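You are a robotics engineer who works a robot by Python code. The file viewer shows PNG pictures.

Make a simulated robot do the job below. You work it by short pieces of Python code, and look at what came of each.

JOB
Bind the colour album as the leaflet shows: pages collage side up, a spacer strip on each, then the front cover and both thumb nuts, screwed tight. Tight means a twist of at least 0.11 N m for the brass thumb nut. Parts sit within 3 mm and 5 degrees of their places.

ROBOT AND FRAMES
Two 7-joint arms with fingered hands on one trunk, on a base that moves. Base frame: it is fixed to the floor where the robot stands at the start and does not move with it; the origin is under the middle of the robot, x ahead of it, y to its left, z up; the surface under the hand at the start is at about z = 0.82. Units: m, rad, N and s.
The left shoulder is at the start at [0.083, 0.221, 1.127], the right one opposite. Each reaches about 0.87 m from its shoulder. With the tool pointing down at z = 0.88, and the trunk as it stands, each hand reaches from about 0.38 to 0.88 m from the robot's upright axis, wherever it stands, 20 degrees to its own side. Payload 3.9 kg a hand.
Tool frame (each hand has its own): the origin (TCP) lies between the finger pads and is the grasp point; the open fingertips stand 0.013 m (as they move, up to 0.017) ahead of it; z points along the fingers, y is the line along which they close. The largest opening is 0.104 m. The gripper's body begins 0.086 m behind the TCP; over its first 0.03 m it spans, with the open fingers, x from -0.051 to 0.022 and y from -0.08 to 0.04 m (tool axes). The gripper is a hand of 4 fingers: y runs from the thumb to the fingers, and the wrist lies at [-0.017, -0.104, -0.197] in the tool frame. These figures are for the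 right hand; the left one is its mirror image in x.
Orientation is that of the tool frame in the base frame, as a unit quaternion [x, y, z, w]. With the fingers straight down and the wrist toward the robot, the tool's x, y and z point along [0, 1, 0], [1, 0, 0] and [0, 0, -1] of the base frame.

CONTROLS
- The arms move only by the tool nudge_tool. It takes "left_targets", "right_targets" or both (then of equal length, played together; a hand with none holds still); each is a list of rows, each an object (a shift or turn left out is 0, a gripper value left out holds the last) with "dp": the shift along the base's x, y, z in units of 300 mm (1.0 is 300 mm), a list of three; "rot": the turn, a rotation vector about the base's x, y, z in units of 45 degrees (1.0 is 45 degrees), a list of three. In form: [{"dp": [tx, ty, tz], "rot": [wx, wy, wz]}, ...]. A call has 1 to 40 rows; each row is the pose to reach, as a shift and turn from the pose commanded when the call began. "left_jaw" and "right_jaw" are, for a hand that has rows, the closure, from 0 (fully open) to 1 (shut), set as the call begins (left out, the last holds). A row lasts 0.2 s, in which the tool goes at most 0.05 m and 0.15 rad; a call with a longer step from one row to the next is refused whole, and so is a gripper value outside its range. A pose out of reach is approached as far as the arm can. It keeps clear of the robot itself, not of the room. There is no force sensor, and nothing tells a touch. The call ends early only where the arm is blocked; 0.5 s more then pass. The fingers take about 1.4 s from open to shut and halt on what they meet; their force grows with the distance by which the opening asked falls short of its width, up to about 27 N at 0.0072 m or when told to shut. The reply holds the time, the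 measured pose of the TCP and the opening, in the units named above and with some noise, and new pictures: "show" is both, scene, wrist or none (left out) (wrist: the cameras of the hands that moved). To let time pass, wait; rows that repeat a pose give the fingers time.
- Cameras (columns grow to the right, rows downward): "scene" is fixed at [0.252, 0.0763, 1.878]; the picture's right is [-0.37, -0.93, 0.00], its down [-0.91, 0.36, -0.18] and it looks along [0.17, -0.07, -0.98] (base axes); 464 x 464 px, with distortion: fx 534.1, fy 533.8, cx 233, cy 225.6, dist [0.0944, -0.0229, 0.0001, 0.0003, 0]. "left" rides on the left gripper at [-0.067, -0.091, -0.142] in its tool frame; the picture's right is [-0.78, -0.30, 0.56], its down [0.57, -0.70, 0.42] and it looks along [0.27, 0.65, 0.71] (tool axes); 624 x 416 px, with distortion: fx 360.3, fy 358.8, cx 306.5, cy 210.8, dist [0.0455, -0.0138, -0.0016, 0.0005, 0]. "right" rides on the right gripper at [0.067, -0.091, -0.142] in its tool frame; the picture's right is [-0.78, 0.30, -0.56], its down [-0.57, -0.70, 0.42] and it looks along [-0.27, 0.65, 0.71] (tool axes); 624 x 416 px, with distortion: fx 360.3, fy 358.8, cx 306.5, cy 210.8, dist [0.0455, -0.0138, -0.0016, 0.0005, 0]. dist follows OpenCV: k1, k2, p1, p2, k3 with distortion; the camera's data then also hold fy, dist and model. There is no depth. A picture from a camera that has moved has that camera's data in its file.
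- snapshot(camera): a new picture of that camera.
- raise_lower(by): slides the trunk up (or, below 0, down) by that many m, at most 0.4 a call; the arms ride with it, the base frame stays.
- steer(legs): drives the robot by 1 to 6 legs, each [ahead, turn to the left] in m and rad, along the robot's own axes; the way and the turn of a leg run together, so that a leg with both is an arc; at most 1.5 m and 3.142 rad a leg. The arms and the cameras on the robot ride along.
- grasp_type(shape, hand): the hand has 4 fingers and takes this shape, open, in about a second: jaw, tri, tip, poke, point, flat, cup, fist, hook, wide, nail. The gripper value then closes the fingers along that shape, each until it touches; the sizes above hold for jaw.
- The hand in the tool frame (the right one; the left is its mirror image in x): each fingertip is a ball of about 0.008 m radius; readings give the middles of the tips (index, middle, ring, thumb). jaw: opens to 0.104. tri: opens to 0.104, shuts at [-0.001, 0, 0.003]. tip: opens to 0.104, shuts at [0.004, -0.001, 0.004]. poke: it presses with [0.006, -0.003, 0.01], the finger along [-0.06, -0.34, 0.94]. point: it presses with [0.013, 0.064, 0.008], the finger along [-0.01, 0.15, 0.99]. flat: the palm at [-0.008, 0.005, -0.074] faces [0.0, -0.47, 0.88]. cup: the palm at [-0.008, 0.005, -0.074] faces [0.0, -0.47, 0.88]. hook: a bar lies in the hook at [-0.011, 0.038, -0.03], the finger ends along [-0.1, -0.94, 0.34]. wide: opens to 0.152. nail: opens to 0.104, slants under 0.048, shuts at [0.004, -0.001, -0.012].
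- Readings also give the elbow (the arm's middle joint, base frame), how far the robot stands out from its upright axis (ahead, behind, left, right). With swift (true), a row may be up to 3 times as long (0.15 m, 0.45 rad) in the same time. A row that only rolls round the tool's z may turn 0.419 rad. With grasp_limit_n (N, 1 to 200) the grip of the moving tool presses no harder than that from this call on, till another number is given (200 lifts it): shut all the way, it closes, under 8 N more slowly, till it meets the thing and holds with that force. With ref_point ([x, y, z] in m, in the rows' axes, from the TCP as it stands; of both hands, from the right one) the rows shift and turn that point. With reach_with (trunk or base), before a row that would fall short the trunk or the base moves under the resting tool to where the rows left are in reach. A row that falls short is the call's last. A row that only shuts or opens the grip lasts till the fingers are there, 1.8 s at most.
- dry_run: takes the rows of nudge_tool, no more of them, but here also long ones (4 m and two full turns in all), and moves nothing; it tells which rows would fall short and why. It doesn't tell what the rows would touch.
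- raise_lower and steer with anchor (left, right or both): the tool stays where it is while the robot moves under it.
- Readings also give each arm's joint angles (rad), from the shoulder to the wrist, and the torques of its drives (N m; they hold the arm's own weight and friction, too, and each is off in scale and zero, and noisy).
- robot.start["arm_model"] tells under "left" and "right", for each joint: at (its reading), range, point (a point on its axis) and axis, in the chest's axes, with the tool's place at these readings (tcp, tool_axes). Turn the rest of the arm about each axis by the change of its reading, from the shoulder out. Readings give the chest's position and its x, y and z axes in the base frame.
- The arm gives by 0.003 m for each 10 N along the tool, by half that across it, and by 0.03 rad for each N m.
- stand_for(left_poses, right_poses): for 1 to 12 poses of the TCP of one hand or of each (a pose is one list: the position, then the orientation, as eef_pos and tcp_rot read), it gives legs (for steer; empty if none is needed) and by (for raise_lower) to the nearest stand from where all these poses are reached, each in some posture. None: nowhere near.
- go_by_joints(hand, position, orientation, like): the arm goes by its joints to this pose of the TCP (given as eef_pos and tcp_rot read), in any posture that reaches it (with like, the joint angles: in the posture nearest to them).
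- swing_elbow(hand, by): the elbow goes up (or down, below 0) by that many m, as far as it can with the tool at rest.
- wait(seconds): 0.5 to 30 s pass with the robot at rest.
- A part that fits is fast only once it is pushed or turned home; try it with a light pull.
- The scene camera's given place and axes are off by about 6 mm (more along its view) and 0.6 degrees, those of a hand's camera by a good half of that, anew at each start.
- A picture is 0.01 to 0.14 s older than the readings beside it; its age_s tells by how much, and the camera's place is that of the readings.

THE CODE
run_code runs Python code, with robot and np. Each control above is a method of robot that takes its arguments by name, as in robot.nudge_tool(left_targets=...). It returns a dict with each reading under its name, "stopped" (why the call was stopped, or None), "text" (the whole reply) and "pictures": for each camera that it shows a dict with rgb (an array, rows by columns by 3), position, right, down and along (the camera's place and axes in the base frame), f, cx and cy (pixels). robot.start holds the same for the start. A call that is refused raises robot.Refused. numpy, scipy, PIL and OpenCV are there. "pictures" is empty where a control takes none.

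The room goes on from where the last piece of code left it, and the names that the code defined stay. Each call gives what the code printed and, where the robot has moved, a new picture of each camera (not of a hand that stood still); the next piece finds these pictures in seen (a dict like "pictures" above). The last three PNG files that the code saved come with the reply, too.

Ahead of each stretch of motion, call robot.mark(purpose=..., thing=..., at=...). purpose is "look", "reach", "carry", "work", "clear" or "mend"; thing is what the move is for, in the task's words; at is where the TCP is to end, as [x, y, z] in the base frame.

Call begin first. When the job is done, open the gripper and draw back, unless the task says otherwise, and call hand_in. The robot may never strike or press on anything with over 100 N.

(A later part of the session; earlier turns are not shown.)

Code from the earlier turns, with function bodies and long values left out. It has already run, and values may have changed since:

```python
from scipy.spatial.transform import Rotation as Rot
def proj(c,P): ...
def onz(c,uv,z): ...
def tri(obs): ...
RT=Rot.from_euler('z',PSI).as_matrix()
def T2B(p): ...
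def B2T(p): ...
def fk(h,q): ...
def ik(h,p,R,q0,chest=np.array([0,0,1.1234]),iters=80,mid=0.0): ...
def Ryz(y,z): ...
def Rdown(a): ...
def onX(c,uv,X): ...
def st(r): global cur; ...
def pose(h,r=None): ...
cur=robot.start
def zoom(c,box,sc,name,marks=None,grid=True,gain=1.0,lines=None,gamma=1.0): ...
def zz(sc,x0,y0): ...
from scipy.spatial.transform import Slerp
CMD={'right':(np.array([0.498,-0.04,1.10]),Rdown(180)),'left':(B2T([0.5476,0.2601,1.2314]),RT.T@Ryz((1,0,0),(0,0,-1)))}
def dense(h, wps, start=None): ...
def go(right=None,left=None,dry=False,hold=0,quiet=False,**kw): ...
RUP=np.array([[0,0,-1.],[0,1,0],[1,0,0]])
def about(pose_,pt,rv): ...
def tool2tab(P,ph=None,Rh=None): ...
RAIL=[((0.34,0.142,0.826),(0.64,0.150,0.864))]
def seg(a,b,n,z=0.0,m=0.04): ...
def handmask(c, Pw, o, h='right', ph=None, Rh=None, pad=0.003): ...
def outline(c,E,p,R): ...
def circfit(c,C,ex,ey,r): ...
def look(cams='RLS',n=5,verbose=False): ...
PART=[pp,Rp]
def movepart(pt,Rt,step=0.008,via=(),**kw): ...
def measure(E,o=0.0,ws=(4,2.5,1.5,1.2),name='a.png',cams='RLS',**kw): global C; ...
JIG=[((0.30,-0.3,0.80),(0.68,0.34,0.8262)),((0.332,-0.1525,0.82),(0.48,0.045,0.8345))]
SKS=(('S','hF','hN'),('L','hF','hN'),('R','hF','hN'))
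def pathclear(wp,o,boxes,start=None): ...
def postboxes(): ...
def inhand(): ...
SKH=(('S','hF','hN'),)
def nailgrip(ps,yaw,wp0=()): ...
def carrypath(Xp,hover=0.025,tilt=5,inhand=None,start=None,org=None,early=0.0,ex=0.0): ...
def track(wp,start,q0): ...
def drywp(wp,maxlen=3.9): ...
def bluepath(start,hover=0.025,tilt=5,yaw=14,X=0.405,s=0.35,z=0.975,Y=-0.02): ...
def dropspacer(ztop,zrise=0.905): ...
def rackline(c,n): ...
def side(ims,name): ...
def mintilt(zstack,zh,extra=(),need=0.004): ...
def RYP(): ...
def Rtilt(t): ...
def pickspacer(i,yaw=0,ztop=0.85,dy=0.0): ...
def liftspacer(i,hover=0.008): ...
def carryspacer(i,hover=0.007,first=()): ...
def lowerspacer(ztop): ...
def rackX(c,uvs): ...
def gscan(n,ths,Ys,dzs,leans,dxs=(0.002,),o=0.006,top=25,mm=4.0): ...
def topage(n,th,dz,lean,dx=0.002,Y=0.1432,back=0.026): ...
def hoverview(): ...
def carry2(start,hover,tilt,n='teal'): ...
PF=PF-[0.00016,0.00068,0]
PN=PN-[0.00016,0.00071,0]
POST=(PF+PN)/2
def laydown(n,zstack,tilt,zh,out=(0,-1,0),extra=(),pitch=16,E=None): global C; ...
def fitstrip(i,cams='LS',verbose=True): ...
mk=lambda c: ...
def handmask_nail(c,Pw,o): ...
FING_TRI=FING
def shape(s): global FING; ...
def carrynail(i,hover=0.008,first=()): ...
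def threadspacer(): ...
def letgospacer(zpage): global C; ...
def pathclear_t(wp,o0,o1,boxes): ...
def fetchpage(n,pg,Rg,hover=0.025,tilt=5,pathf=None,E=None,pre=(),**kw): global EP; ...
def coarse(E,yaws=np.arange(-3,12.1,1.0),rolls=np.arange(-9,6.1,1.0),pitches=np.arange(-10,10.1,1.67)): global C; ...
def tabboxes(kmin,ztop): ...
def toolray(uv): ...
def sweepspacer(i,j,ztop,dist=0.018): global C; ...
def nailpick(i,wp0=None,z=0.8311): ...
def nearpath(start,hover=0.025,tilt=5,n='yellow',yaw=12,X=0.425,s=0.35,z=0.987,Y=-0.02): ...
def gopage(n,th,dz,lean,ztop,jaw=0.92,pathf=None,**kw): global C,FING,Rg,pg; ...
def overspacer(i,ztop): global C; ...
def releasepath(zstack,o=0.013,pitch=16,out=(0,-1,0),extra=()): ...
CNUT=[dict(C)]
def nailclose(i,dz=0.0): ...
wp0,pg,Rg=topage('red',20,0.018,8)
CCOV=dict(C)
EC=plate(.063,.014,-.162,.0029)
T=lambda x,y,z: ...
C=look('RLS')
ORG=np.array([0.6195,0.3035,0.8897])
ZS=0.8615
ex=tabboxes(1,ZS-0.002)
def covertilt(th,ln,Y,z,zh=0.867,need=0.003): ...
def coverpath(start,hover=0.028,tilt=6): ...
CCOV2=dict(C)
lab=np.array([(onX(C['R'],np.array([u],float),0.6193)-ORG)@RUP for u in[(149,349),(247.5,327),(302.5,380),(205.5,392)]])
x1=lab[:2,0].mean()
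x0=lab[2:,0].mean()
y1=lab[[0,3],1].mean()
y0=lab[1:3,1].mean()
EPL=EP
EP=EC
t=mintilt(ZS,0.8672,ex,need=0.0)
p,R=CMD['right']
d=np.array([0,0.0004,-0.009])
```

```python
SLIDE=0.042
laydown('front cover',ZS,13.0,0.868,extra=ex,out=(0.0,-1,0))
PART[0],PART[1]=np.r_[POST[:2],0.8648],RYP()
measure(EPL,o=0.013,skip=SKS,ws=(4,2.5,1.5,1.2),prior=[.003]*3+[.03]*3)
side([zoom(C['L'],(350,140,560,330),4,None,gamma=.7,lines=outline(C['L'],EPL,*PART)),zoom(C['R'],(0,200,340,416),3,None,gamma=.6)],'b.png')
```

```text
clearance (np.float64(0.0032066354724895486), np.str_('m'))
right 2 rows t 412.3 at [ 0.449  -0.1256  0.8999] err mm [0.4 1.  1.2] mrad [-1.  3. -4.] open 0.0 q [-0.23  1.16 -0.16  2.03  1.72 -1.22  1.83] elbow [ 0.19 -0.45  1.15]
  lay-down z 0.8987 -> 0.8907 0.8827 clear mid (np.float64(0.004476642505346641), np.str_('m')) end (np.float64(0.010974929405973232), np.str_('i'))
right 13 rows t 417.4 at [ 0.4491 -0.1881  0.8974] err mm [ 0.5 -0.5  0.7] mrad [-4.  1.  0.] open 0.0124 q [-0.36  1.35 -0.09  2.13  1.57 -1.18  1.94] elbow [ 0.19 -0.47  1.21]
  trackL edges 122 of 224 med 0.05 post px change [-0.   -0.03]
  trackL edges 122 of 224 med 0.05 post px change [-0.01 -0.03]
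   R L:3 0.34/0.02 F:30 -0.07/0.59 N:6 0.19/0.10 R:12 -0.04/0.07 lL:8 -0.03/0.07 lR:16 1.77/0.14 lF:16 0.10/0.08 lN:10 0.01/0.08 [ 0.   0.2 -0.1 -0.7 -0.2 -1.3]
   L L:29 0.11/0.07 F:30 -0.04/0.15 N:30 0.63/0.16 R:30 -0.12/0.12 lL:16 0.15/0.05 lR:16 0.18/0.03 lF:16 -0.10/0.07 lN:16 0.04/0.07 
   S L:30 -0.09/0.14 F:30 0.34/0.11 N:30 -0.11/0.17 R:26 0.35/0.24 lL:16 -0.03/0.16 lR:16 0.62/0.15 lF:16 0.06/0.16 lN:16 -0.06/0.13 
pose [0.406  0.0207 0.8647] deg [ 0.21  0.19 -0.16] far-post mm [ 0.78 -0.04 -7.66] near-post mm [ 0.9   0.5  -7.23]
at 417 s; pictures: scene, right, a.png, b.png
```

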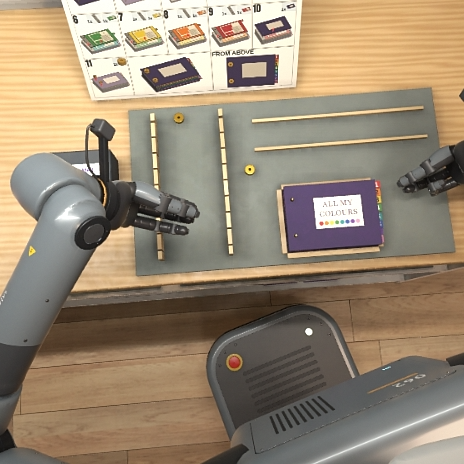

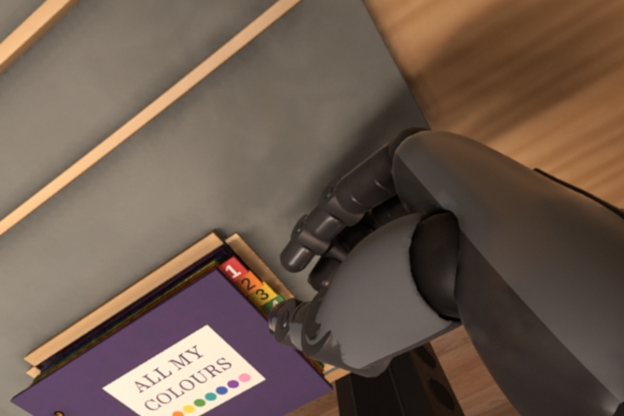

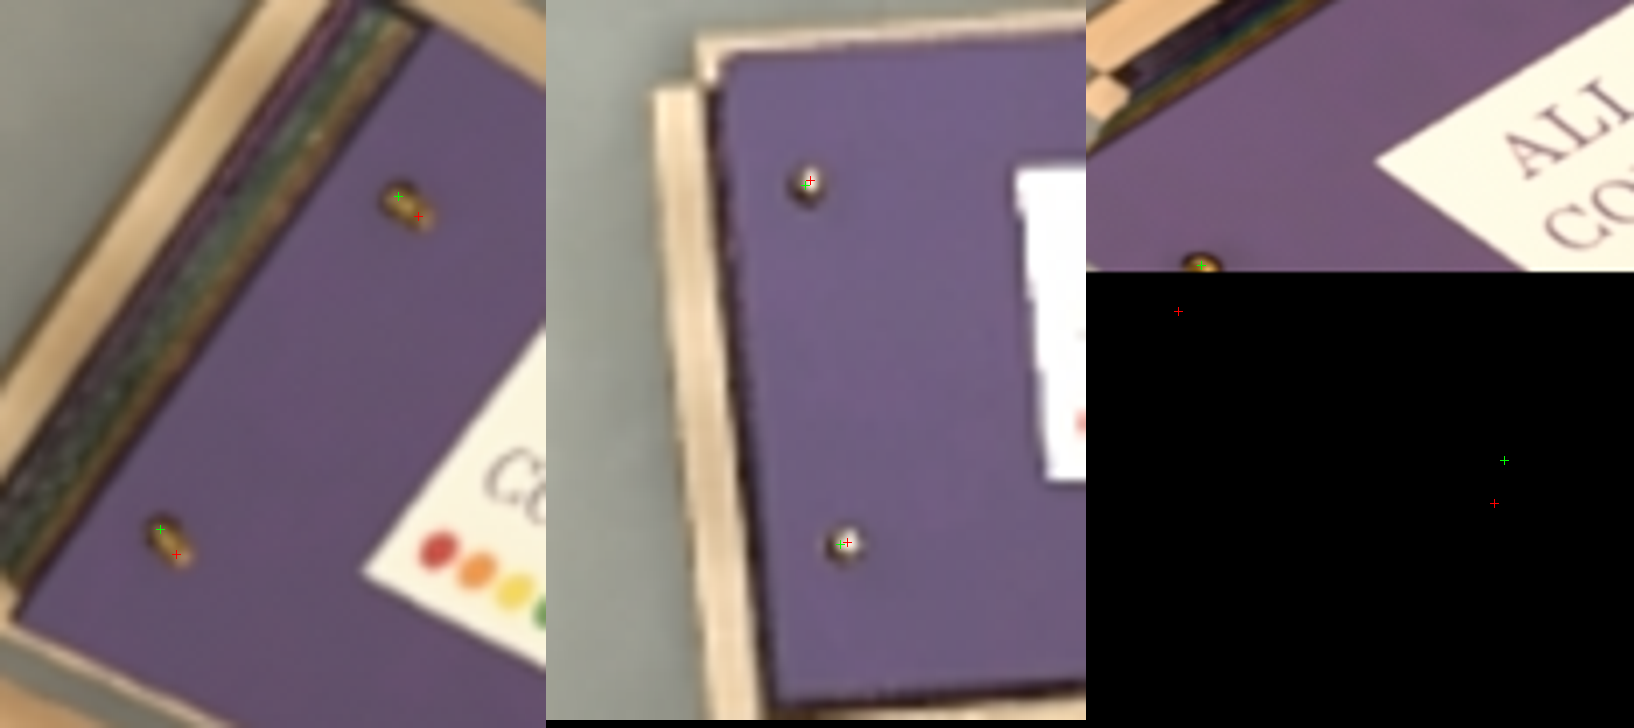

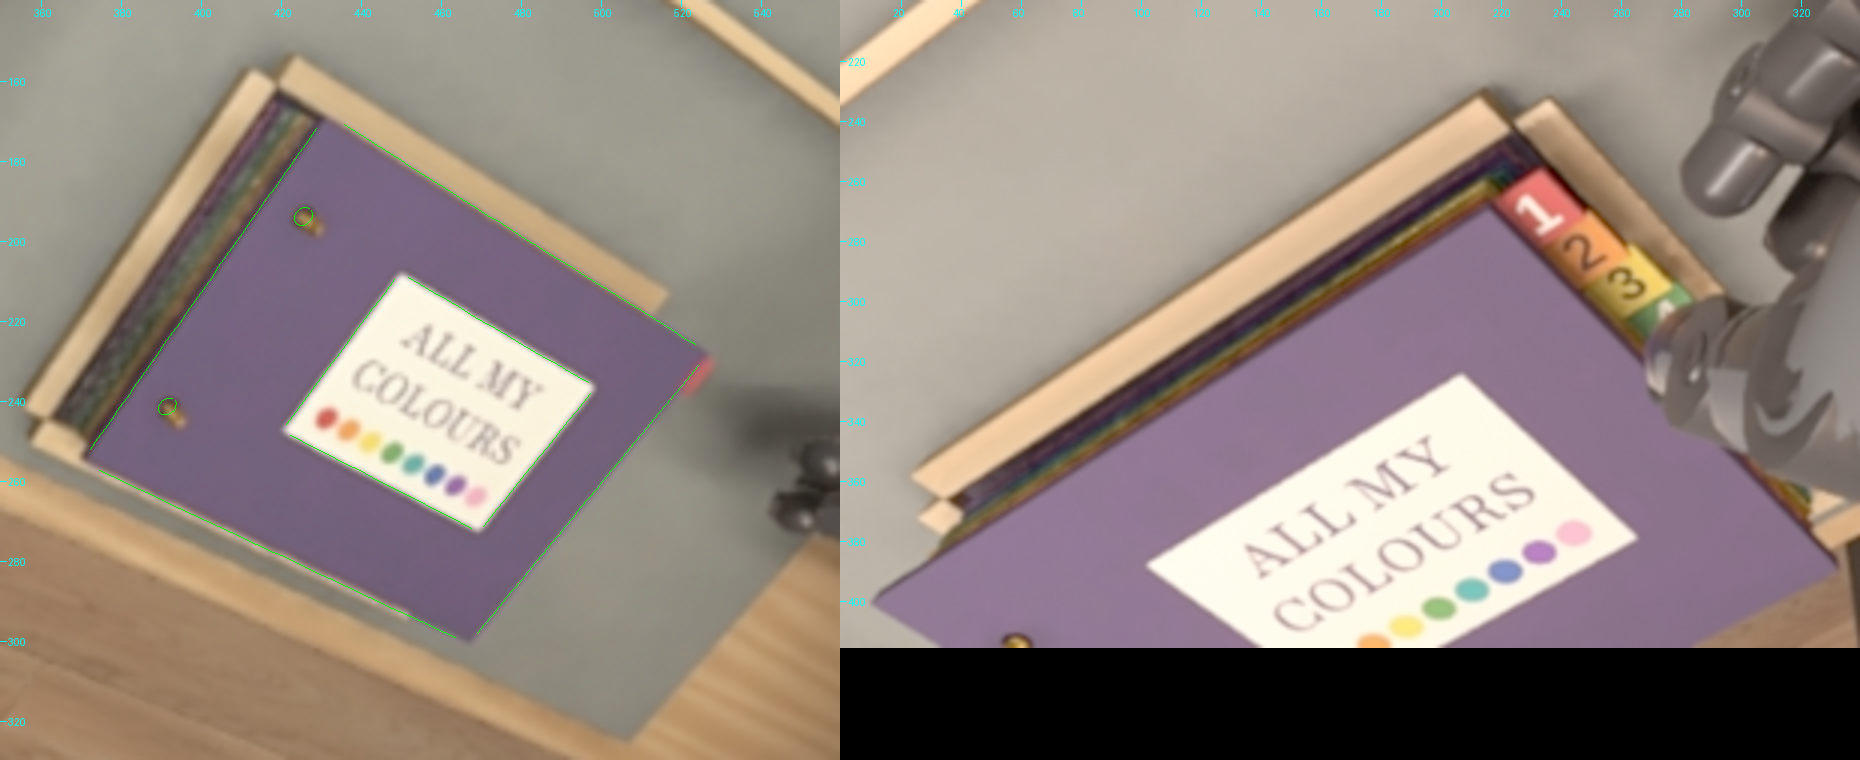

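```python
N1=np.array([0.515,0.094,0.837]);ims=[]
for c in [CNUT[0]['R'],CNUT[1]['R'],CNUT[3]['R'],CNUT[4]['R']]:
    u,v=proj(c,T2B(N1-[0,0,.004]))[0];ims.append(zoom(c,(u-32,v-32,u+32,v+32),7,None,gamma=.7))
side(ims,'a.png')
ims=[]
for c,P_,w,sc in[(C['L'],N1,18,12),(C['S'],N1,11,20),(C['S'],np.array([0.64,0.232,.837]),14,16)]:
    u,v=proj(c,T2B(P_))[0];ims.append(zoom(c,(u-w,v-w,u+w,v+w),sc,None,gamma=.8))
ims.append(zoom(CCOV2['R'],(160,250,240,310),7,None,gamma=.9))
side(ims,'b.png')
print(len(CNUT))
```

```text
Traceback (most recent call last):
  File "code156", line 3, in <module>
    for c in [CNUT[0]['R'],CNUT[1]['R'],CNUT[3]['R'],CNUT[4]['R']]:
                                                     ~~~~^^^
IndexError: list index out of range
at 417 s; pictures: none, as the robot has not moved
```

```python
ims=[]
for Cn in CNUT:
    c=Cn['R'];u,v=proj(c,T2B(N1-[0,0,.004]))[0];ims.append(zoom(c,(u-32,v-32,u+32,v+32),7,None,gamma=.7))
side(ims,'a.png')
ims=[]
for c,P_,w,sc in[(C['L'],N1,18,12),(C['S'],N1,11,20),(C['S'],np.array([0.64,0.232,.837]),14,16)]:
    u,v=proj(c,T2B(P_))[0];ims.append(zoom(c,(u-w,v-w,u+w,v+w),sc,None,gamma=.8))
ims.append(zoom(CCOV2['R'],(160,250,240,310),7,None,gamma=.9))
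side(ims,'b.png')
```

```text
at 417 s; pictures: a.png, b.png
```

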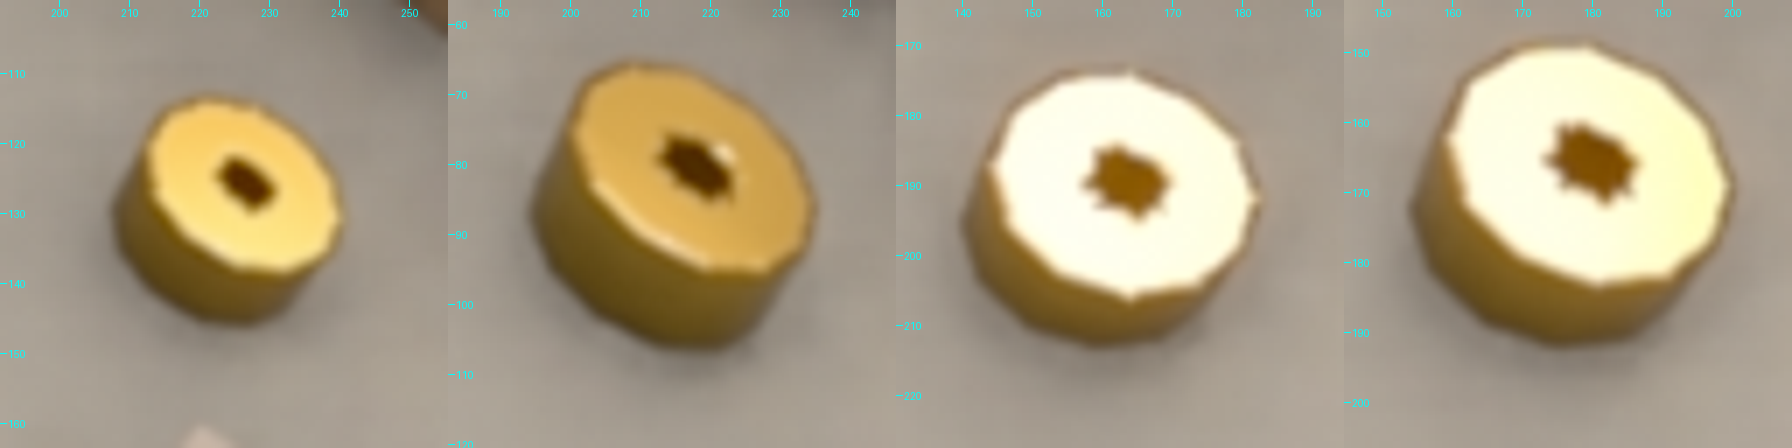

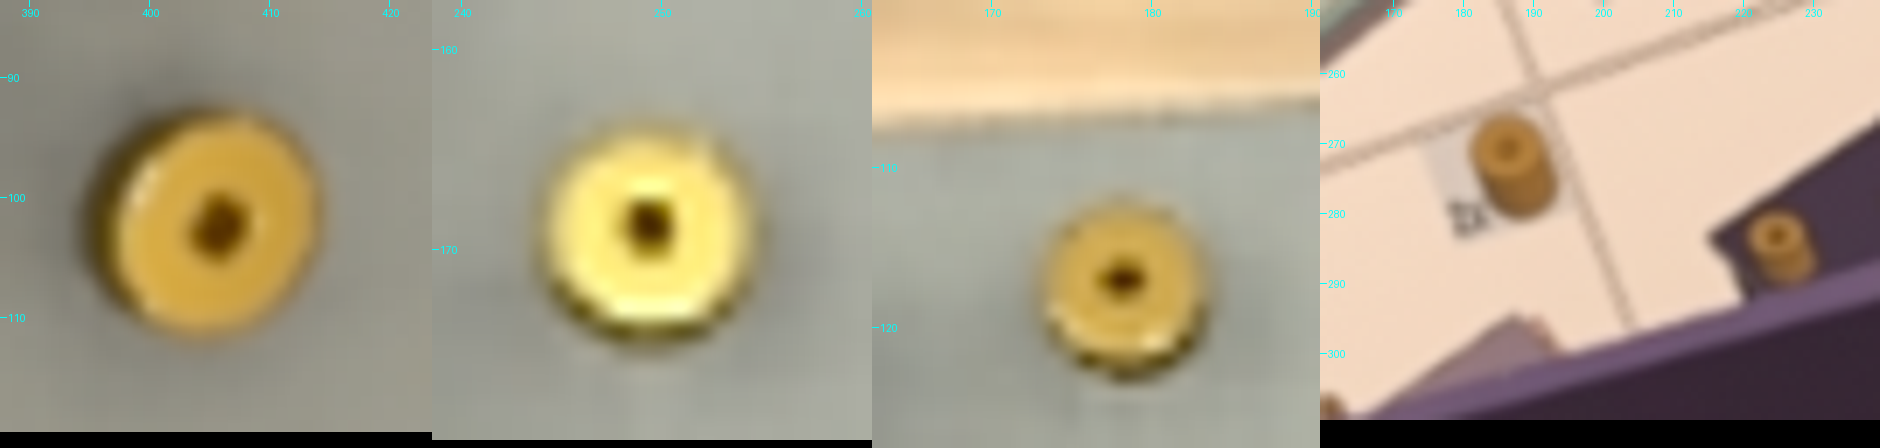

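```python
obs=[(CNUT[0]['R'],(226.5,125.7)),(CNUT[1]['R'],(218,80.3)),(CNUT[2]['R'],(163.3,189.5)),(CNUT[3]['R'],(180,165.7)),(C['L'],(405.7,102.5)),(C['S'],(249.2,168.9))]
X,e=tri([(c,np.array(u)) for c,u in obs]);N1=B2T(X);print(N1,e)
ex_,ey_=np.array([1.,0,0]),np.array([0,1.,0])
for c,_ in obs: print(circfit(c,N1.copy(),ex_,ey_,0.0098))
N2=B2T(onz(C['S'],np.array([[178.2,116.9]]),N1[2])[0]);print(N2,B2T(onz(C['S'],np.array([[249.2,168.9]]),N1[2])[0]))
def nutlines(c,P,h=0.0105,r=0.01,R=np.eye(3)):
    a=np.linspace(0,2*np.pi,49);ring=np.c_[np.cos(a),np.sin(a),0*a]
    return [proj(c,T2B(P+(ring*r)@R.T)),proj(c,T2B(P+(ring*0.0028)@R.T)),(proj(c,T2B(P+(ring*r-[0,0,h])@R.T)),(255,0,0))]
ims=[]
for c,uv in obs[1:4]:
    u,v=uv;ims.append(zoom(c,(u-32,v-28,u+28,v+36),9,None,gamma=.7,lines=nutlines(c,N1,h=N1[2]-0.8264)))
side(ims,'a.png')
```

```text
[0.5143 0.0949 0.8386] [array([ 0.2, -0.2]), array([-0.1, -0.5]), array([ 1.5, -0.5]), array([-0.6,  1.3]), array([-0.2, -0. ]), array([0.2, 0.2])]
(array([0.5145, 0.0942, 0.8386]), np.float64(0.018354368283429436))
(array([0.5145, 0.094 , 0.8386]), np.float64(0.018364088465306735))
(array([0.5139, 0.0941, 0.8386]), np.float64(0.018385416807823005))
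(array([0.5143, 0.0955, 0.8386]), np.float64(0.01848174874555672))
(array([0.5143, 0.0951, 0.8386]), np.float64(0.018479490223552126))
(array([0.5142, 0.095 , 0.8386]), np.float64(0.018328265878827205))
[0.6337 0.2294 0.8386] [0.5147 0.0953 0.8386]
at 417 s; pictures: a.png
```

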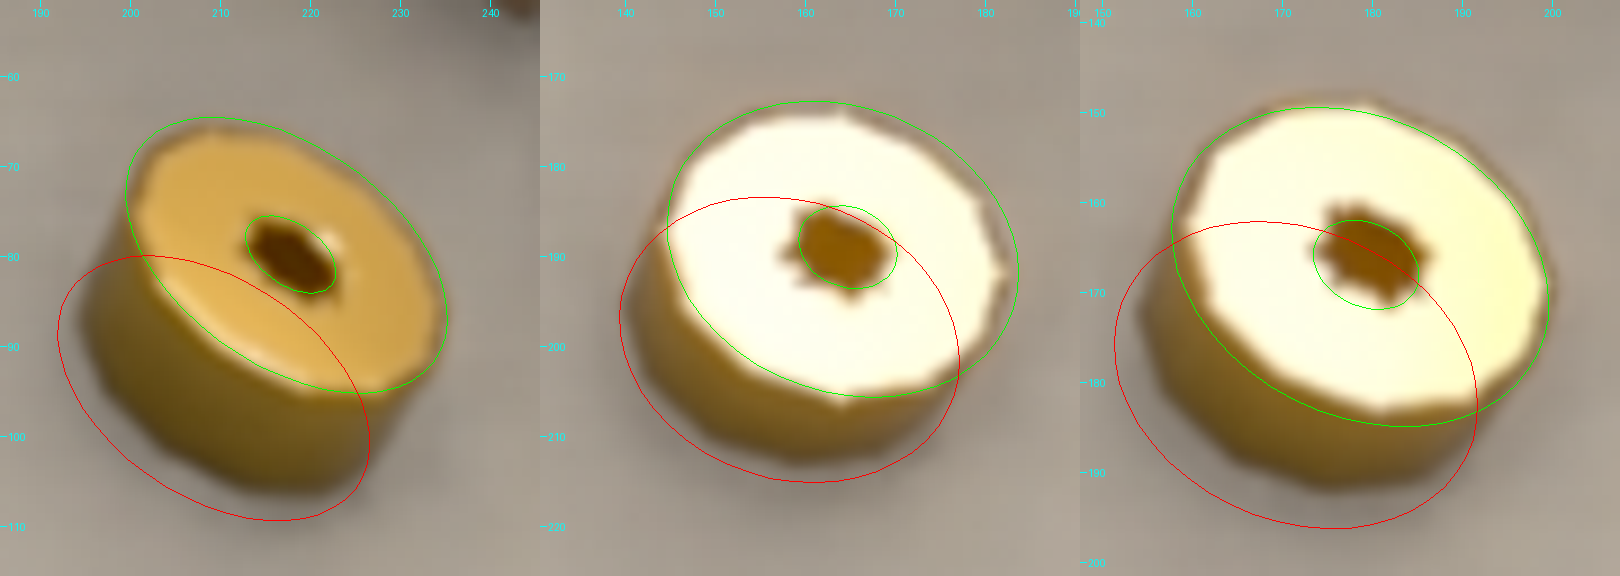

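```python
FING=FING_TRI
N1=np.array([0.5143,0.0949,0.838]);N2=np.array([0.6335,0.2292,0.838])
IN=np.array([-0.002,0.0,0.002])  # nut top centre in the tool frame
def camR_at(p,R):
    c=dict(C['R']);ph,Rh=pose('right');D=RT@R@Rh.T@RT.T
    c['position']=T2B(p+R@Rh.T@(B2T(C['R']['position'])-ph))
    for k in('right','down','along'): c[k]=D@np.array(C['R'][k])
    return c
a_=np.arange(24)*np.pi/12;ring=np.c_[np.cos(a_),np.sin(a_),0*a_]
for a in(180,150,120,90,45,20,0):
    R=Rdown(a);top=PF+[0,0,0.014];p=top-R@IN;s='a=%d'%a
    for nm,c in(('R',camR_at(p,R)),('L',C['L'])):
        v=lambda P_:int((~handmask(c,np.atleast_2d(P_),0.0165,ph=p,Rh=R,pad=0.0)).sum())
        s+=' | %s top %d bot %d hole %d tip %d base %d other %d'%(nm,v(top+ring*.0092),v(top+ring*.0092-[0,0,.011]),v(top),v(PF),v(PF-[0,0,.007]),v(PN))
    print(s)
ch=np.array(cur['chest position'])
for nm,P_ in(('far',PF),('near',PN)):
    q=np.array([0.2,1.0,-0.8,2.2,0.9,-0.9,-0.2]);res={}
    for seq in(range(90,241,15),range(90,-61,-15)):
        qq=q.copy()
        for a in seq:
            R=Rdown(a);qq,e,mg=ik('right',T2B(P_+[0,0,0.008]),RT@R,qq,ch,mid=0.3,iters=60);res[a]=(round(e*1e3),round(float(mg),2),np.round(qq,1).tolist())
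    for a in sorted(res): print(nm,a,res[a])
```

```text
a=180 | R top 16 bot 18 hole 1 tip 1 base 1 other 0 | L top 8 bot 13 hole 0 tip 1 base 1 other 1
a=150 | R top 16 bot 18 hole 1 tip 1 base 1 other 1 | L top 0 bot 6 hole 0 tip 0 base 0 other 1
a=120 | R top 16 bot 18 hole 1 tip 1 base 1 other 1 | L top 5 bot 5 hole 1 tip 0 base 0 other 1
a=90 | R top 16 bot 18 hole 1 tip 1 base 1 other 1 | L top 3 bot 2 hole 0 tip 0 base 0 other 1
a=45 | R top 16 bot 18 hole 1 tip 1 base 1 other 1 | L top 12 bot 11 hole 1 tip 1 base 0 other 1
a=20 | R top 16 bot 18 hole 1 tip 1 base 1 other 1 | L top 24 bot 19 hole 1 tip 1 base 1 other 1
a=0 | R top 16 bot 18 hole 1 tip 1 base 1 other 1 | L top 22 bot 22 hole 1 tip 1 base 1 other 1
far -60 (0, 0.11, [-0.1, -0.3, -0.6, 1.7, -0.9, -1.9, 1.7])
far -45 (0, 0.22, [-0.1, -0.2, -0.6, 1.8, -0.9, -1.8, 1.5])
far -30 (0, 0.33, [-0.2, -0.0, -0.7, 1.9, -0.8, -1.7, 1.3])
far -15 (0, 0.42, [-0.2, 0.1, -0.7, 2.0, -0.6, -1.6, 1.2])
far 0 (0, 0.39, [-0.1, 0.3, -0.8, 2.1, -0.4, -1.5, 1.1])
far 15 (0, 0.31, [-0.1, 0.5, -0.8, 2.2, -0.2, -1.4, 0.9])
far 30 (0, 0.26, [-0.0, 0.7, -0.8, 2.2, -0.0, -1.2, 0.8])
far 45 (0, 0.24, [0.0, 0.8, -0.8, 2.3, 0.2, -1.1, 0.6])
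far 60 (0, 0.24, [0.1, 0.9, -0.8, 2.3, 0.5, -1.0, 0.3])
far 75 (0, 0.27, [0.2, 1.0, -0.8, 2.2, 0.8, -0.9, 0.0])
far 90 (0, 0.32, [0.3, 1.0, -0.8, 2.2, 1.1, -0.9, -0.3])
far 105 (0, 0.39, [0.4, 1.0, -0.8, 2.1, 1.4, -1.0, -0.7])
far 120 (0, 0.48, [0.5, 1.0, -0.9, 2.0, 1.5, -1.1, -1.0])
far 135 (0, 0.57, [0.6, 1.0, -0.9, 1.9, 1.7, -1.2, -1.2])
far 150 (0, 0.65, [0.7, 0.9, -1.0, 1.9, 1.7, -1.4, -1.4])
far 165 (0, 0.56, [0.9, 0.9, -1.1, 1.8, 1.8, -1.4, -1.6])
far 180 (0, 0.49, [1.0, 0.8, -1.3, 1.7, 1.9, -1.5, -1.8])
far 195 (0, 0.43, [1.1, 0.8, -1.4, 1.7, 1.9, -1.6, -2.0])
far 210 (0, 0.4, [1.2, 0.7, -1.5, 1.7, 1.9, -1.6, -2.2])
far 225 (0, 0.38, [1.3, 0.7, -1.6, 1.7, 1.8, -1.6, -2.4])
far 240 (0, 0.37, [1.4, 0.6, -1.7, 1.8, 1.8, -1.6, -2.5])
near -60 (0, 0.12, [-0.3, -0.3, -0.7, 1.8, -1.1, -1.9, 1.7])
near -45 (0, 0.22, [-0.4, -0.2, -0.8, 1.9, -1.0, -1.8, 1.5])
near -30 (0, 0.34, [-0.4, -0.1, -0.8, 2.0, -0.9, -1.6, 1.3])
near -15 (0, 0.4, [-0.4, 0.1, -0.9, 2.1, -0.8, -1.5, 1.2])
near 0 (0, 0.3, [-0.4, 0.2, -0.9, 2.2, -0.7, -1.5, 1.0])
near 15 (0, 0.22, [-0.3, 0.4, -0.9, 2.3, -0.5, -1.4, 0.9])
near 30 (0, 0.16, [-0.3, 0.6, -0.8, 2.4, -0.2, -1.2, 0.7])
near 45 (0, 0.12, [-0.2, 0.7, -0.8, 2.4, -0.0, -1.1, 0.6])
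near 60 (0, 0.1, [-0.1, 0.9, -0.8, 2.4, 0.3, -1.0, 0.4])
near 75 (0, 0.11, [-0.0, 1.0, -0.8, 2.4, 0.6, -0.9, 0.1])
near 90 (0, 0.14, [0.1, 1.0, -0.8, 2.4, 0.9, -0.9, -0.2])
near 105 (0, 0.19, [0.3, 1.1, -0.9, 2.3, 1.2, -0.9, -0.5])
near 120 (0, 0.26, [0.4, 1.1, -0.9, 2.3, 1.4, -1.0, -0.8])
near 135 (0, 0.34, [0.5, 1.0, -0.9, 2.2, 1.5, -1.2, -1.1])
near 150 (0, 0.41, [0.6, 1.0, -1.0, 2.1, 1.6, -1.3, -1.3])
near 165 (0, 0.48, [0.8, 0.9, -1.1, 2.0, 1.7, -1.4, -1.5])
near 180 (0, 0.53, [0.9, 0.9, -1.3, 2.0, 1.8, -1.4, -1.7])
near 195 (0, 0.51, [1.1, 0.8, -1.4, 1.9, 1.8, -1.5, -1.8])
near 210 (0, 0.47, [1.2, 0.8, -1.5, 1.9, 1.8, -1.5, -2.0])
near 225 (0, 0.44, [1.3, 0.7, -1.6, 1.9, 1.8, -1.6, -2.2])
near 240 (0, 0.43, [1.4, 0.7, -1.7, 2.0, 1.8, -1.6, -2.3])
at 417 s; pictures: none, as the robot has not moved
```

```python
ALB=[((0.341,-0.157,0.82),(0.470,0.036,0.865))]
SPR=[((0.552,-0.265,.826),(0.56,0.08,.8375)),((0.612,-0.265,.826),(0.62,0.08,.8375))]
RAILS=RAIL+[((0.34,0.272,0.826),(0.64,0.285,0.864))]
BOX=JIG+ALB+SPR+RAILS+postboxes()
p,R=CMD['right'];Rn=Rdown(175);t=N1-Rn@IN;t[2]=0.8392
mid=Slerp([0,1],Rot.from_matrix([R,Rn]))(0.45).as_matrix()
wp=[((0.49,-0.08,0.925),mid,0.035,1.5),(t+[0,-0.01,0.055],Rn,0.035),(t+[0,0,0.024],Rn,0.015)]
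print(pathclear(wp,0.031,BOX),pathclear([(t,Rn,0.004)],0.031,ALB+SPR+RAILS,start=wp[-1][:2]))
Rp=Rdown(200);tp=PF+[0,0,0.016]-Rp@IN
print(drywp(wp+[(t,Rn,0.01),(t+[0,0,0.05],Rn,0.03),(tp,Rp,0.03)])[1][:200])
robot.mark(purpose='reach',thing='thumb nut',at=list(T2B(t)))
go(right=wp,right_jaw=0.70,grasp_limit_n=14)
C=look('RLS')
u,v=proj(C['R'],T2B(N1))[0]
side([zoom(C['R'],(u-60,v-70,u+70,v+50),6,None,gamma=.7,lines=nutlines(C['R'],N1,h=0.0113,r=0.0093))],'a.png')
print(np.round(tool2tab(cur['right_fingertips'])-N1,4),cur["right joints allow a turn about the tool's z of"])
```

```text
(np.float64(11.6), 'i', 2, 20) (np.float64(6.2), 't', 7, 8)
right hand would fall short: row 10, 11, 12, 13, 14, 15, 16, 17, 18, 19, 20, 21, 22, 23, 24, 25, 26, 27 (row 10: joint 3, 7 at its end (1 is at the shoulder); short by 0.008 m and 0.07 rad; another po
right 20 rows t 422.8 at [ 0.4976 -0.045   0.9178] err mm [ -16.6 -138.    54.6] mrad [ 431. -314.  743.] open 0.0279 q [ 2.08  0.76 -2.56  1.89  2.76 -0.71  3.01] elbow [ 0.4  -0.18  1.44]
[[-0.0284 -0.1569  0.0645]
 [-0.0402 -0.142   0.0695]
 [-0.0372 -0.1408  0.1386]
 [ 0.0016 -0.1261  0.0867]] [0.0, 0.0]
at 423 s; pictures: scene, right, a.png
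```

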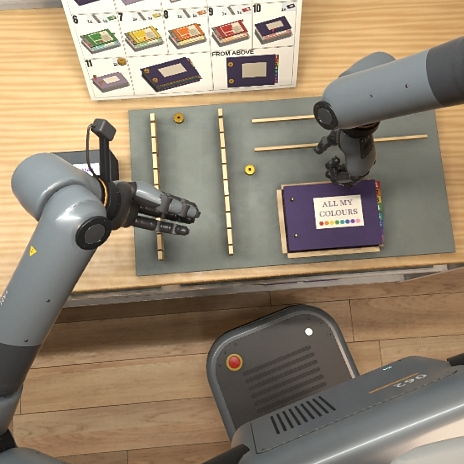

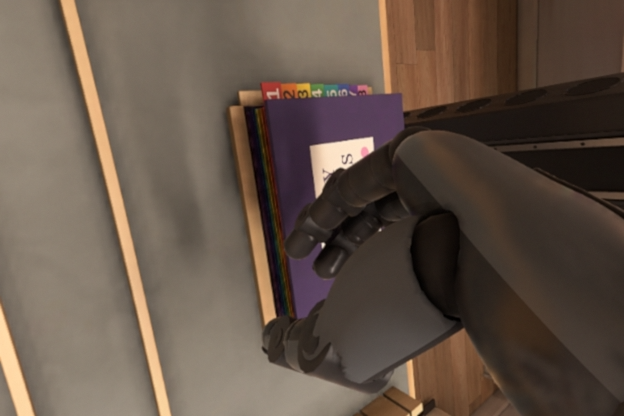

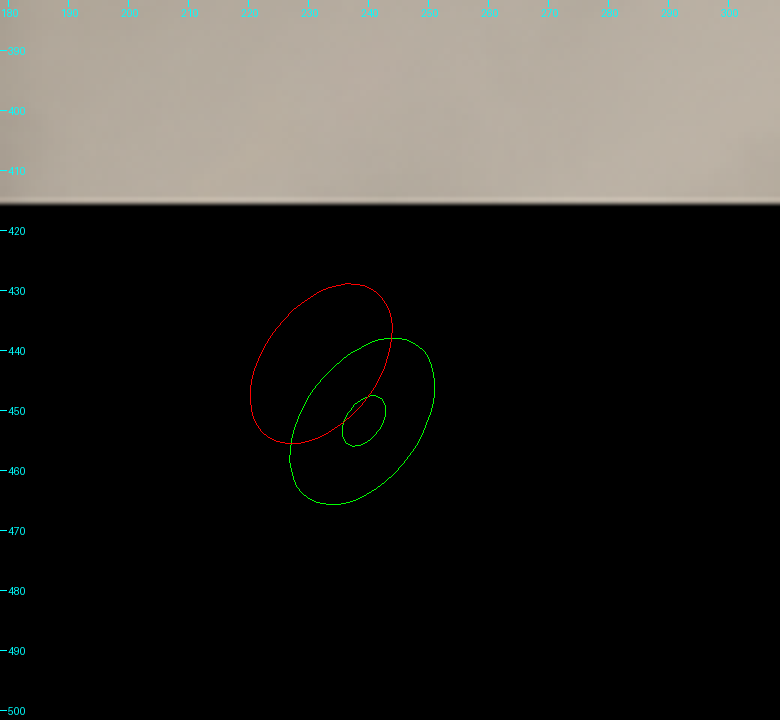

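```python
print(cur['text'][-900:] if 'text' in cur else '')
print([l for l in cur['text'].split('\n') if 'short' in l or 'stopped' in l])
p,R=pose('right');print(p,np.round(R,2))
r=robot.dry_run(right_targets=[{'dp':[0,0,0]}]);print(r['text']);print(np.round(T2B(tool2tab(cur['right_fingertips'])),3))
```

```text
97]
right_eef_pos: [0.4624, -0.1892, 0.9178]
right_tcp_rot: [0.799, -0.544, -0.013, -0.257]
right_opening: 0.0279
right_shape: tri
right_fingertips: [[0.009, 0.0237, 0.0037], [-0.0106, 0.0229, 0.0051], [-0.0302, -0.0074, -0.0539], [0.0, -0.0238, 0.0029]]
right_joint angles: [2.079, 0.761, -2.56, 1.887, 2.761, -0.714, 3.012]
right_joint torques: [13.77, 5.47, 2.32, -3.3, -0.39, -0.2, -0.05]
right_elbow: [0.3328, -0.2893, 1.4379]
right hand out of reach, approached as far as the arm can: row 11 (row 11: joint 3, 7 at its end (1 is at the shoulder); short by 0.018 m and 0.14 rad)
right joints allow a turn about the tool's z of: [0.0, 0.0]
trunk travel left (down, up): [-0.725, 0.215]
robot x, y, heading: [0.0017, -0.0023, -0.002]
stands out: [0.557, 0.235, 0.524, 0.36]
chest position: [0.0, -0.0013, 1.2725]
chest axes: [[1.0, -0.0001, 0.0005], [0.0001, 1.0, 0.0009], [-0.0005, -0.0009, 1.0]]
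['right hand out of reach, approached as far as the arm can: row 11 (row 11: joint 3, 7 at its end (1 is at the shoulder); short by 0.018 m and 0.14 rad)']
[ 0.4976 -0.045   0.9178] [[ 0.64 -0.76  0.12]
 [-0.7  -0.52  0.48]
 [-0.3  -0.4  -0.87]]
every row is in reach
right fingertips at the last pose, as now bent (base frame): [[0.447, -0.2, 0.903], [0.439, -0.183, 0.909], [0.443, -0.183, 0.977], [0.484, -0.18, 0.925]]
[[ 0.446 -0.202  0.902]
 [ 0.439 -0.184  0.907]
 [ 0.443 -0.184  0.977]
 [ 0.484 -0.181  0.925]]
at 423 s; pictures: scene
```

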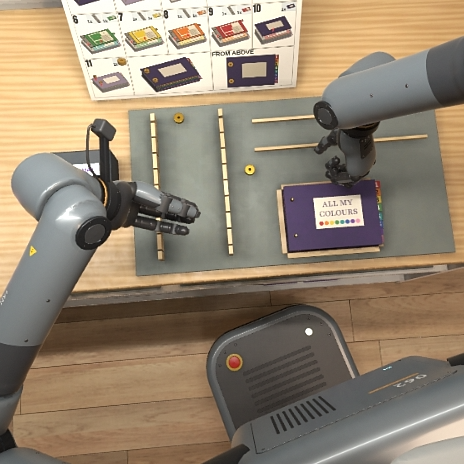

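```python
CMD['right']=pose('right')
_go0=go
def go(right=None,left=None,dry=False,check=True,**kw):
    # as before, but a way that would fall short is never started, and one that does fall short ends the piece
    if right is not None and not dry and check:
        tx=drywp(right)[1]
        if 'every row is in reach' not in tx: print(tx);raise RuntimeError('reach')
    r=_go0(right=right,left=left,dry=dry,**kw)
    if not dry and 'out of reach' in r['text']:
        print([l for l in r['text'].split('\n') if 'reach' in l]);CMD['right']=pose('right');raise RuntimeError('short')
    return r
p,R=CMD['right'];q0=np.array(cur['right_joint angles']);ch=np.array(cur['chest position'])
def unwind(aend,zmid=0.94,n=7):
    Rn=Rdown(aend);t=N1-Rn@IN;t[2]=0.8392
    q1=ik('right',T2B(t+[0,0,0.06]),RT@Rn,np.array([0.9,0.8,-1.2,1.6,1.8,-1.4,-1.4]),ch,mid=0.3)[0]
    wp=[]
    for s in np.linspace(0,1,n+1)[1:]:
        pp,RR,_,_=fk('right',q0+(q1-q0)*s);Rk=RT.T@RR if s<1 else Rn
        pk=p+(t+[0,0,0.06]-p)*s;pk[2]+=np.sin(np.pi*s)*(zmid-0.91)
        wp.append((pk,Rk,0.035,1.5))
    return wp+[(t+[0,0,0.024],Rn,0.015)],t,Rn,q1
for aend in(175,130,90):
    wp,t,Rn,q1=unwind(aend)
    print(aend,np.round(q1,2),drywp(wp)[0],drywp(wp)[1][:260],pathclear(wp,0.031,BOX))
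    print('   ',[np.round(w[1][:,2],2).tolist() for w in wp])
```

```text
175 [ 1.14  0.54 -1.22  1.24  1.9  -1.62 -1.9 ] 45 every row is in reach
right fingertips at the last pose, as now bent (base frame): [[0.494, -0.061, 0.86], [0.502, -0.042, 0.86], [0.537, -0.036, 0.918], [0.541, -0.07, 0.861]] (np.float64(19.9), 't', 44, 45)
    [[-0.39, 0.62, -0.68], [-0.81, 0.35, -0.47], [-0.91, -0.13, -0.39], [-0.7, -0.51, -0.49], [-0.36, -0.6, -0.72], [-0.09, -0.38, -0.92], [0.0, 0.0, -1.0], [0.0, 0.0, -1.0]]
130 [ 0.91  0.77 -1.04  1.59  1.76 -1.21 -1.18] 40 every row is in reach
right fingertips at the last pose, as now bent (base frame): [[0.5, -0.042, 0.86], [0.519, -0.034, 0.86], [0.548, -0.055, 0.918], [0.527, -0.082, 0.861]] (np.float64(8.5), 'm', 39, 40)
    [[-0.34, 0.66, -0.67], [-0.74, 0.51, -0.44], [-0.93, 0.15, -0.34], [-0.87, -0.18, -0.46], [-0.65, -0.31, -0.7], [-0.33, -0.22, -0.92], [0.0, 0.0, -1.0], [0.0, 0.0, -1.0]]
90 [ 0.82  0.96 -1.15  1.91  1.3  -0.77 -0.26] 36 every row is in reach
right fingertips at the last pose, as now bent (base frame): [[0.516, -0.034, 0.86], [0.535, -0.04, 0.86], [0.544, -0.074, 0.918], [0.511, -0.081, 0.861]] (np.float64(6.2), 'm', 35, 36)
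    [[-0.26, 0.67, -0.7], [-0.61, 0.61, -0.5], [-0.83, 0.39, -0.41], [-0.86, 0.14, -0.49], [-0.72, -0.01, -0.7], [-0.41, -0.04, -0.91], [0.0, 0.0, -1.0], [0.0, 0.0, -1.0]]
at 423 s; pictures: scene
```

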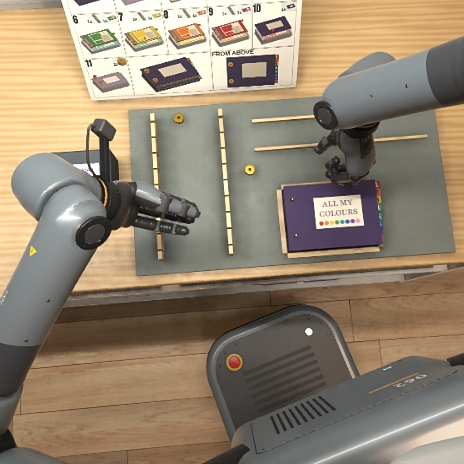

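```python
X,e=tri([(CCOV['R'],np.array((147,61.))),(CCOV2['R'],np.array((72,108.)))]);LT=B2T(X);print('top left',LT,e)
X,e=tri([(CCOV['R'],np.array((535,149.))),(C['S'],np.array((295,88.)))]);LB=B2T(X);print('bottom right',LB,e)
print('foot left',B2T(onz(C['S'],np.array([[91,100.]]),0.823)[0]))
BODY=np.array([(-.017,-.065,-.145,.042),(-.017,-.09,-.175,.045),(-.017,-.104,-.197,.05),(-.017,-.14,-.265,.065),(.067,-.091,-.142,.03),(-.035,.027,-.085,.016),(-.011,.039,-.032,.012),(.003,-.045,-.049,.012)])
def leafclear(wp,start=None):
    d=np.array([LT[0]-LB[0],LT[2]-LB[2]]);L=np.linalg.norm(d);d/=L;best=1
    for p,R in dense('right',wp,start):
        P_=p+BODY[:,:3]@R.T;r=P_[:,[0,2]]-LB[[0,2]];s=np.clip(r@d,0,L);dist=np.linalg.norm(r-s[:,None]*d,axis=1)
        dy=np.maximum(0,np.maximum(LB[1]-P_[:,1],P_[:,1]-LT[1]));best=min(best,(np.hypot(dist,dy)-BODY[:,3]).min())
    return round(best*1e3)
def unwind2(aend):
    Rn=Rdown(aend);t=N1-Rn@IN;t[2]=0.8392;zz=np.array([0,0.8,-0.6])
    wp=[((0.495,-0.04,0.93),Ryz((0,-0.6,-0.8),zz),0.035,1.5),((0.495,-0.01,0.94),Ryz((1,0,0),zz),0.035),((0.50,0.03,0.93),Rdown(90),0.035),(t+[0,-0.005,0.055],Rn,0.035),(t+[0,0,0.024],Rn,0.015)]
    return wp,t,Rn
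for aend in(175,150):
    wp,t,Rn=unwind2(aend);print(aend,drywp(wp)[0],drywp(wp)[1][:200],pathclear(wp,0.031,BOX),leafclear(wp))
    print(track(wp,None,q0)[1])
```

```text
top left [0.8632 0.4224 1.0891] [array([-1. , -1.6]), array([1.5, 1.9])]
bottom right [ 0.6843 -0.0152  0.8222] [array([-1.4,  0.7]), array([ 0.6, -0.1])]
foot left [0.6886 0.4059 0.823 ]
175 47 every row is in reach
right fingertips at the last pose, as now bent (base frame): [[0.494, -0.061, 0.86], [0.502, -0.042, 0.86], [0.537, -0.036, 0.918], [0.541, -0.07, 0.861]] (np.float64(19.9), 't', 46, 47) 130
[ 1.1177  0.4856 -1.2545  1.1458  1.876  -1.5782 -1.9589]
150 44 every row is in reach
right fingertips at the last pose, as now bent (base frame): [[0.496, -0.05, 0.86], [0.51, -0.036, 0.86], [0.545, -0.045, 0.918], [0.534, -0.078, 0.861]] (np.float64(15.2), 'm', 43, 44) 140
[ 0.9564  0.6072 -1.0866  1.3402  1.7897 -1.4029 -1.5682]
at 423 s; pictures: scene
```

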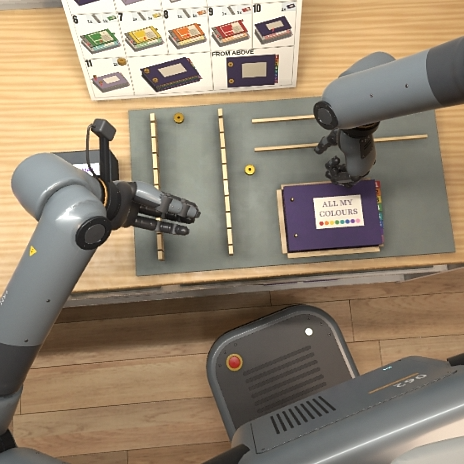

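```python
def unwind2(aend):
    Rn=Rdown(aend);t=N1-Rn@IN;t[2]=0.8392;zz=np.array([0,0.7,-0.714])
    wp=[((0.495,-0.035,0.93),Ryz((0.2,-0.7,-0.686),zz),0.035,1.5),((0.495,-0.01,0.94),Ryz((1,0,0),zz),0.035),((0.505,0.04,0.925),Rdown(100),0.035),(t+[0,-0.005,0.05],Rn,0.035),(t+[0,0,0.024],Rn,0.015)]
    return wp,t,Rn
wp,t,Rn=unwind2(150)
print(len(dense('right',wp)),pathclear(wp,0.031,BOX),leafclear(wp),pathclear([(t,Rn,0.004)],0.031,ALB+SPR+RAILS,start=wp[-1][:2]))
robot.mark(purpose='mend',thing='thumb nut',at=list(T2B(wp[-1][0])))
go(right=wp)
C=look('RLS')
u,v=proj(C['R'],T2B(N1))[0]
side([zoom(C['R'],(u-60,v-70,u+70,v+50),6,None,gamma=.7,lines=nutlines(C['R'],N1,h=0.0113,r=0.0093))],'a.png')
print(np.round(tool2tab(cur['right_fingertips'])-N1,4),cur["right joints allow a turn about the tool's z of"])
```

```text
42 (np.float64(15.2), 'm', 41, 42) 140 (np.float64(6.5), 't', 7, 8)
right hand would fall short: row 4, 5, 6, 7, 8, 9, 10, 11, 12, 13, 14, 15, 16, 17, 18, 19 (row 4: joint 3, 7 at its end (1 is at the shoulder); short by 0.002 m and 0.07 rad; another posture of the arm reaches the last pose; with reach_with the robot looks for a place from which the rows are in reach)
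right fingertips at the last pose, as now bent (base frame): [[0.496, -0.05, 0.86], [0.51, -0.036, 0.86], [0.545, -0.045, 0.918], [0.534, -0.078, 0.861]]
Traceback (most recent call last):
  File "code164", line 9, in <module>
    go(right=wp)
    ~~^^^^^^^^^^
  File "code162", line 8, in go
    if 'every row is in reach' not in tx: print(tx);raise RuntimeError('reach')
                                                    ^^^^^^^^^^^^^^^^^^^^^^^^^^^
RuntimeError: reach
at 423 s; pictures: scene
```

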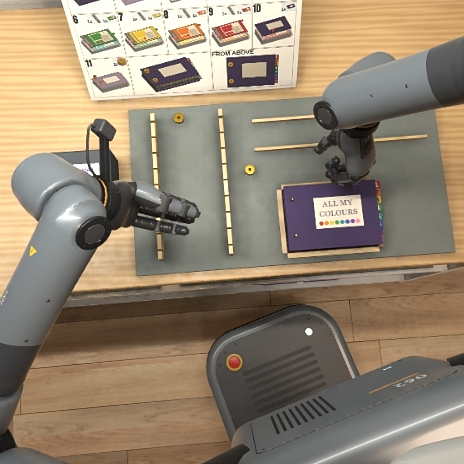

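```python
import inspect
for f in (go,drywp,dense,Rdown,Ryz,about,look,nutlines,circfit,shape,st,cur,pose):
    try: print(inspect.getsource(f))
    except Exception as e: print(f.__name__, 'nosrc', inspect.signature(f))
zz=np.array([0,0.8,-0.6])
for a in (150,175):
    Rn=Rdown(a); t=N1-Rn@IN; t[2]=0.8392
    wp=[((0.495,-0.04,0.93),Ryz((0,-0.6,-0.8),zz),0.035,1.5),((0.495,-0.01,0.94),Ryz((1,0,0),zz),0.035),((0.50,0.03,0.93),Rdown(90),0.035),(t+[0,-0.005,0.055],Rn,0.035),(t+[0,0,0.024],Rn,0.015)]
    print(a,drywp(wp))
print(CMD['right'])
```

```text
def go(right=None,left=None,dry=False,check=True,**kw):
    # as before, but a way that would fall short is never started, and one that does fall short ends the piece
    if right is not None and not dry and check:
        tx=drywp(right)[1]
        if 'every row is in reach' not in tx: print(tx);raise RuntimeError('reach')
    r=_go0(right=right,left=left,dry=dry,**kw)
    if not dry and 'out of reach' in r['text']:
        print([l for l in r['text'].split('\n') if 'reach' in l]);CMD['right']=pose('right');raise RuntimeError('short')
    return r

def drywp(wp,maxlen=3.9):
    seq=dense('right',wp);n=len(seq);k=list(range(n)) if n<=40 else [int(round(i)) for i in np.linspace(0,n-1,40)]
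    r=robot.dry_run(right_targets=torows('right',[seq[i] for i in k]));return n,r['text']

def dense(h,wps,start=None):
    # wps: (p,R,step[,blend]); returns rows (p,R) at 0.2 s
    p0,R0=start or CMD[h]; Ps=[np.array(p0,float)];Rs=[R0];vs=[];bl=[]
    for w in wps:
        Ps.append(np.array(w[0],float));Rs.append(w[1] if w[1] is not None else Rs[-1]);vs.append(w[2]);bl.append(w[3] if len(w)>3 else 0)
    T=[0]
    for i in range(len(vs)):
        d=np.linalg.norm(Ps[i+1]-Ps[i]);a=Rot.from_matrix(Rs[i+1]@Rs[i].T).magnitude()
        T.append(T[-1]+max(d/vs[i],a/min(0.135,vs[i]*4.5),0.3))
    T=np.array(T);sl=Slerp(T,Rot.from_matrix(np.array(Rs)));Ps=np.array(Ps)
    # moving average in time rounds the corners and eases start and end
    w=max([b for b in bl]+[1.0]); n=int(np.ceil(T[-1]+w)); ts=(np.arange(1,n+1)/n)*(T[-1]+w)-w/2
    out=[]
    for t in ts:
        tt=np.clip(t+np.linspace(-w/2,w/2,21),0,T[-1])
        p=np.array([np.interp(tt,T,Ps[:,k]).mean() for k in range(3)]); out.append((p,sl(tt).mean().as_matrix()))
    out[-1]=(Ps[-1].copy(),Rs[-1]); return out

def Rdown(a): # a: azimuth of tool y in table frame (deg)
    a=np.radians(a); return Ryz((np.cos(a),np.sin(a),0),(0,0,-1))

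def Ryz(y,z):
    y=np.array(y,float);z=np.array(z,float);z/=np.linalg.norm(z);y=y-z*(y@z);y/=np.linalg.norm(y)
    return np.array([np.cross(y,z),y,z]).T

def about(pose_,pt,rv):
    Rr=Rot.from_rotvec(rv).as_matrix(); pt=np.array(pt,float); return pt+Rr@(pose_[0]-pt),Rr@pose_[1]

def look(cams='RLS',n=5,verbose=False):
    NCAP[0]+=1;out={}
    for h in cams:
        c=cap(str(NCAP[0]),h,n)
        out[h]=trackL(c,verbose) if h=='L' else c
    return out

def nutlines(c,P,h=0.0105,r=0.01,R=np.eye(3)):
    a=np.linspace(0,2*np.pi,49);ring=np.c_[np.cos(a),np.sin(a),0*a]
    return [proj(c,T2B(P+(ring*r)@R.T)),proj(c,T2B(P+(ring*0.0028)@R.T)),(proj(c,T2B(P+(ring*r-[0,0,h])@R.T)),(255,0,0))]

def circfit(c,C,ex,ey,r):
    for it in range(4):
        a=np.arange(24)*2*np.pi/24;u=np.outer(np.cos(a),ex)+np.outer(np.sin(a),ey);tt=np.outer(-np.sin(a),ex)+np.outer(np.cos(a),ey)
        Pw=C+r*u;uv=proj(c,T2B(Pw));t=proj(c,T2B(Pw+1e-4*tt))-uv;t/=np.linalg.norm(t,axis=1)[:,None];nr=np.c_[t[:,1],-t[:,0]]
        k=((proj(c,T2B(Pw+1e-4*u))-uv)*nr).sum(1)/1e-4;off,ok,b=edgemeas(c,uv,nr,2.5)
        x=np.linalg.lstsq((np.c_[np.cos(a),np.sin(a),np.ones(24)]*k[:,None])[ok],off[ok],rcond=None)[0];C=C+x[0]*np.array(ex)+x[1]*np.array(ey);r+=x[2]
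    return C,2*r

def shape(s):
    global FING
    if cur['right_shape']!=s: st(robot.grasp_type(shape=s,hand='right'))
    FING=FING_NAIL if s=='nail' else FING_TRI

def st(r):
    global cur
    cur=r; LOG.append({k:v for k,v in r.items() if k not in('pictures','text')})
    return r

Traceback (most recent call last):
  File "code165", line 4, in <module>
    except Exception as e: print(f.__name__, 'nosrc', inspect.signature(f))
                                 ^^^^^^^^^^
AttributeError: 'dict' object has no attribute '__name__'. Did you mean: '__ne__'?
at 423 s; pictures: none, as the robot has not moved
```

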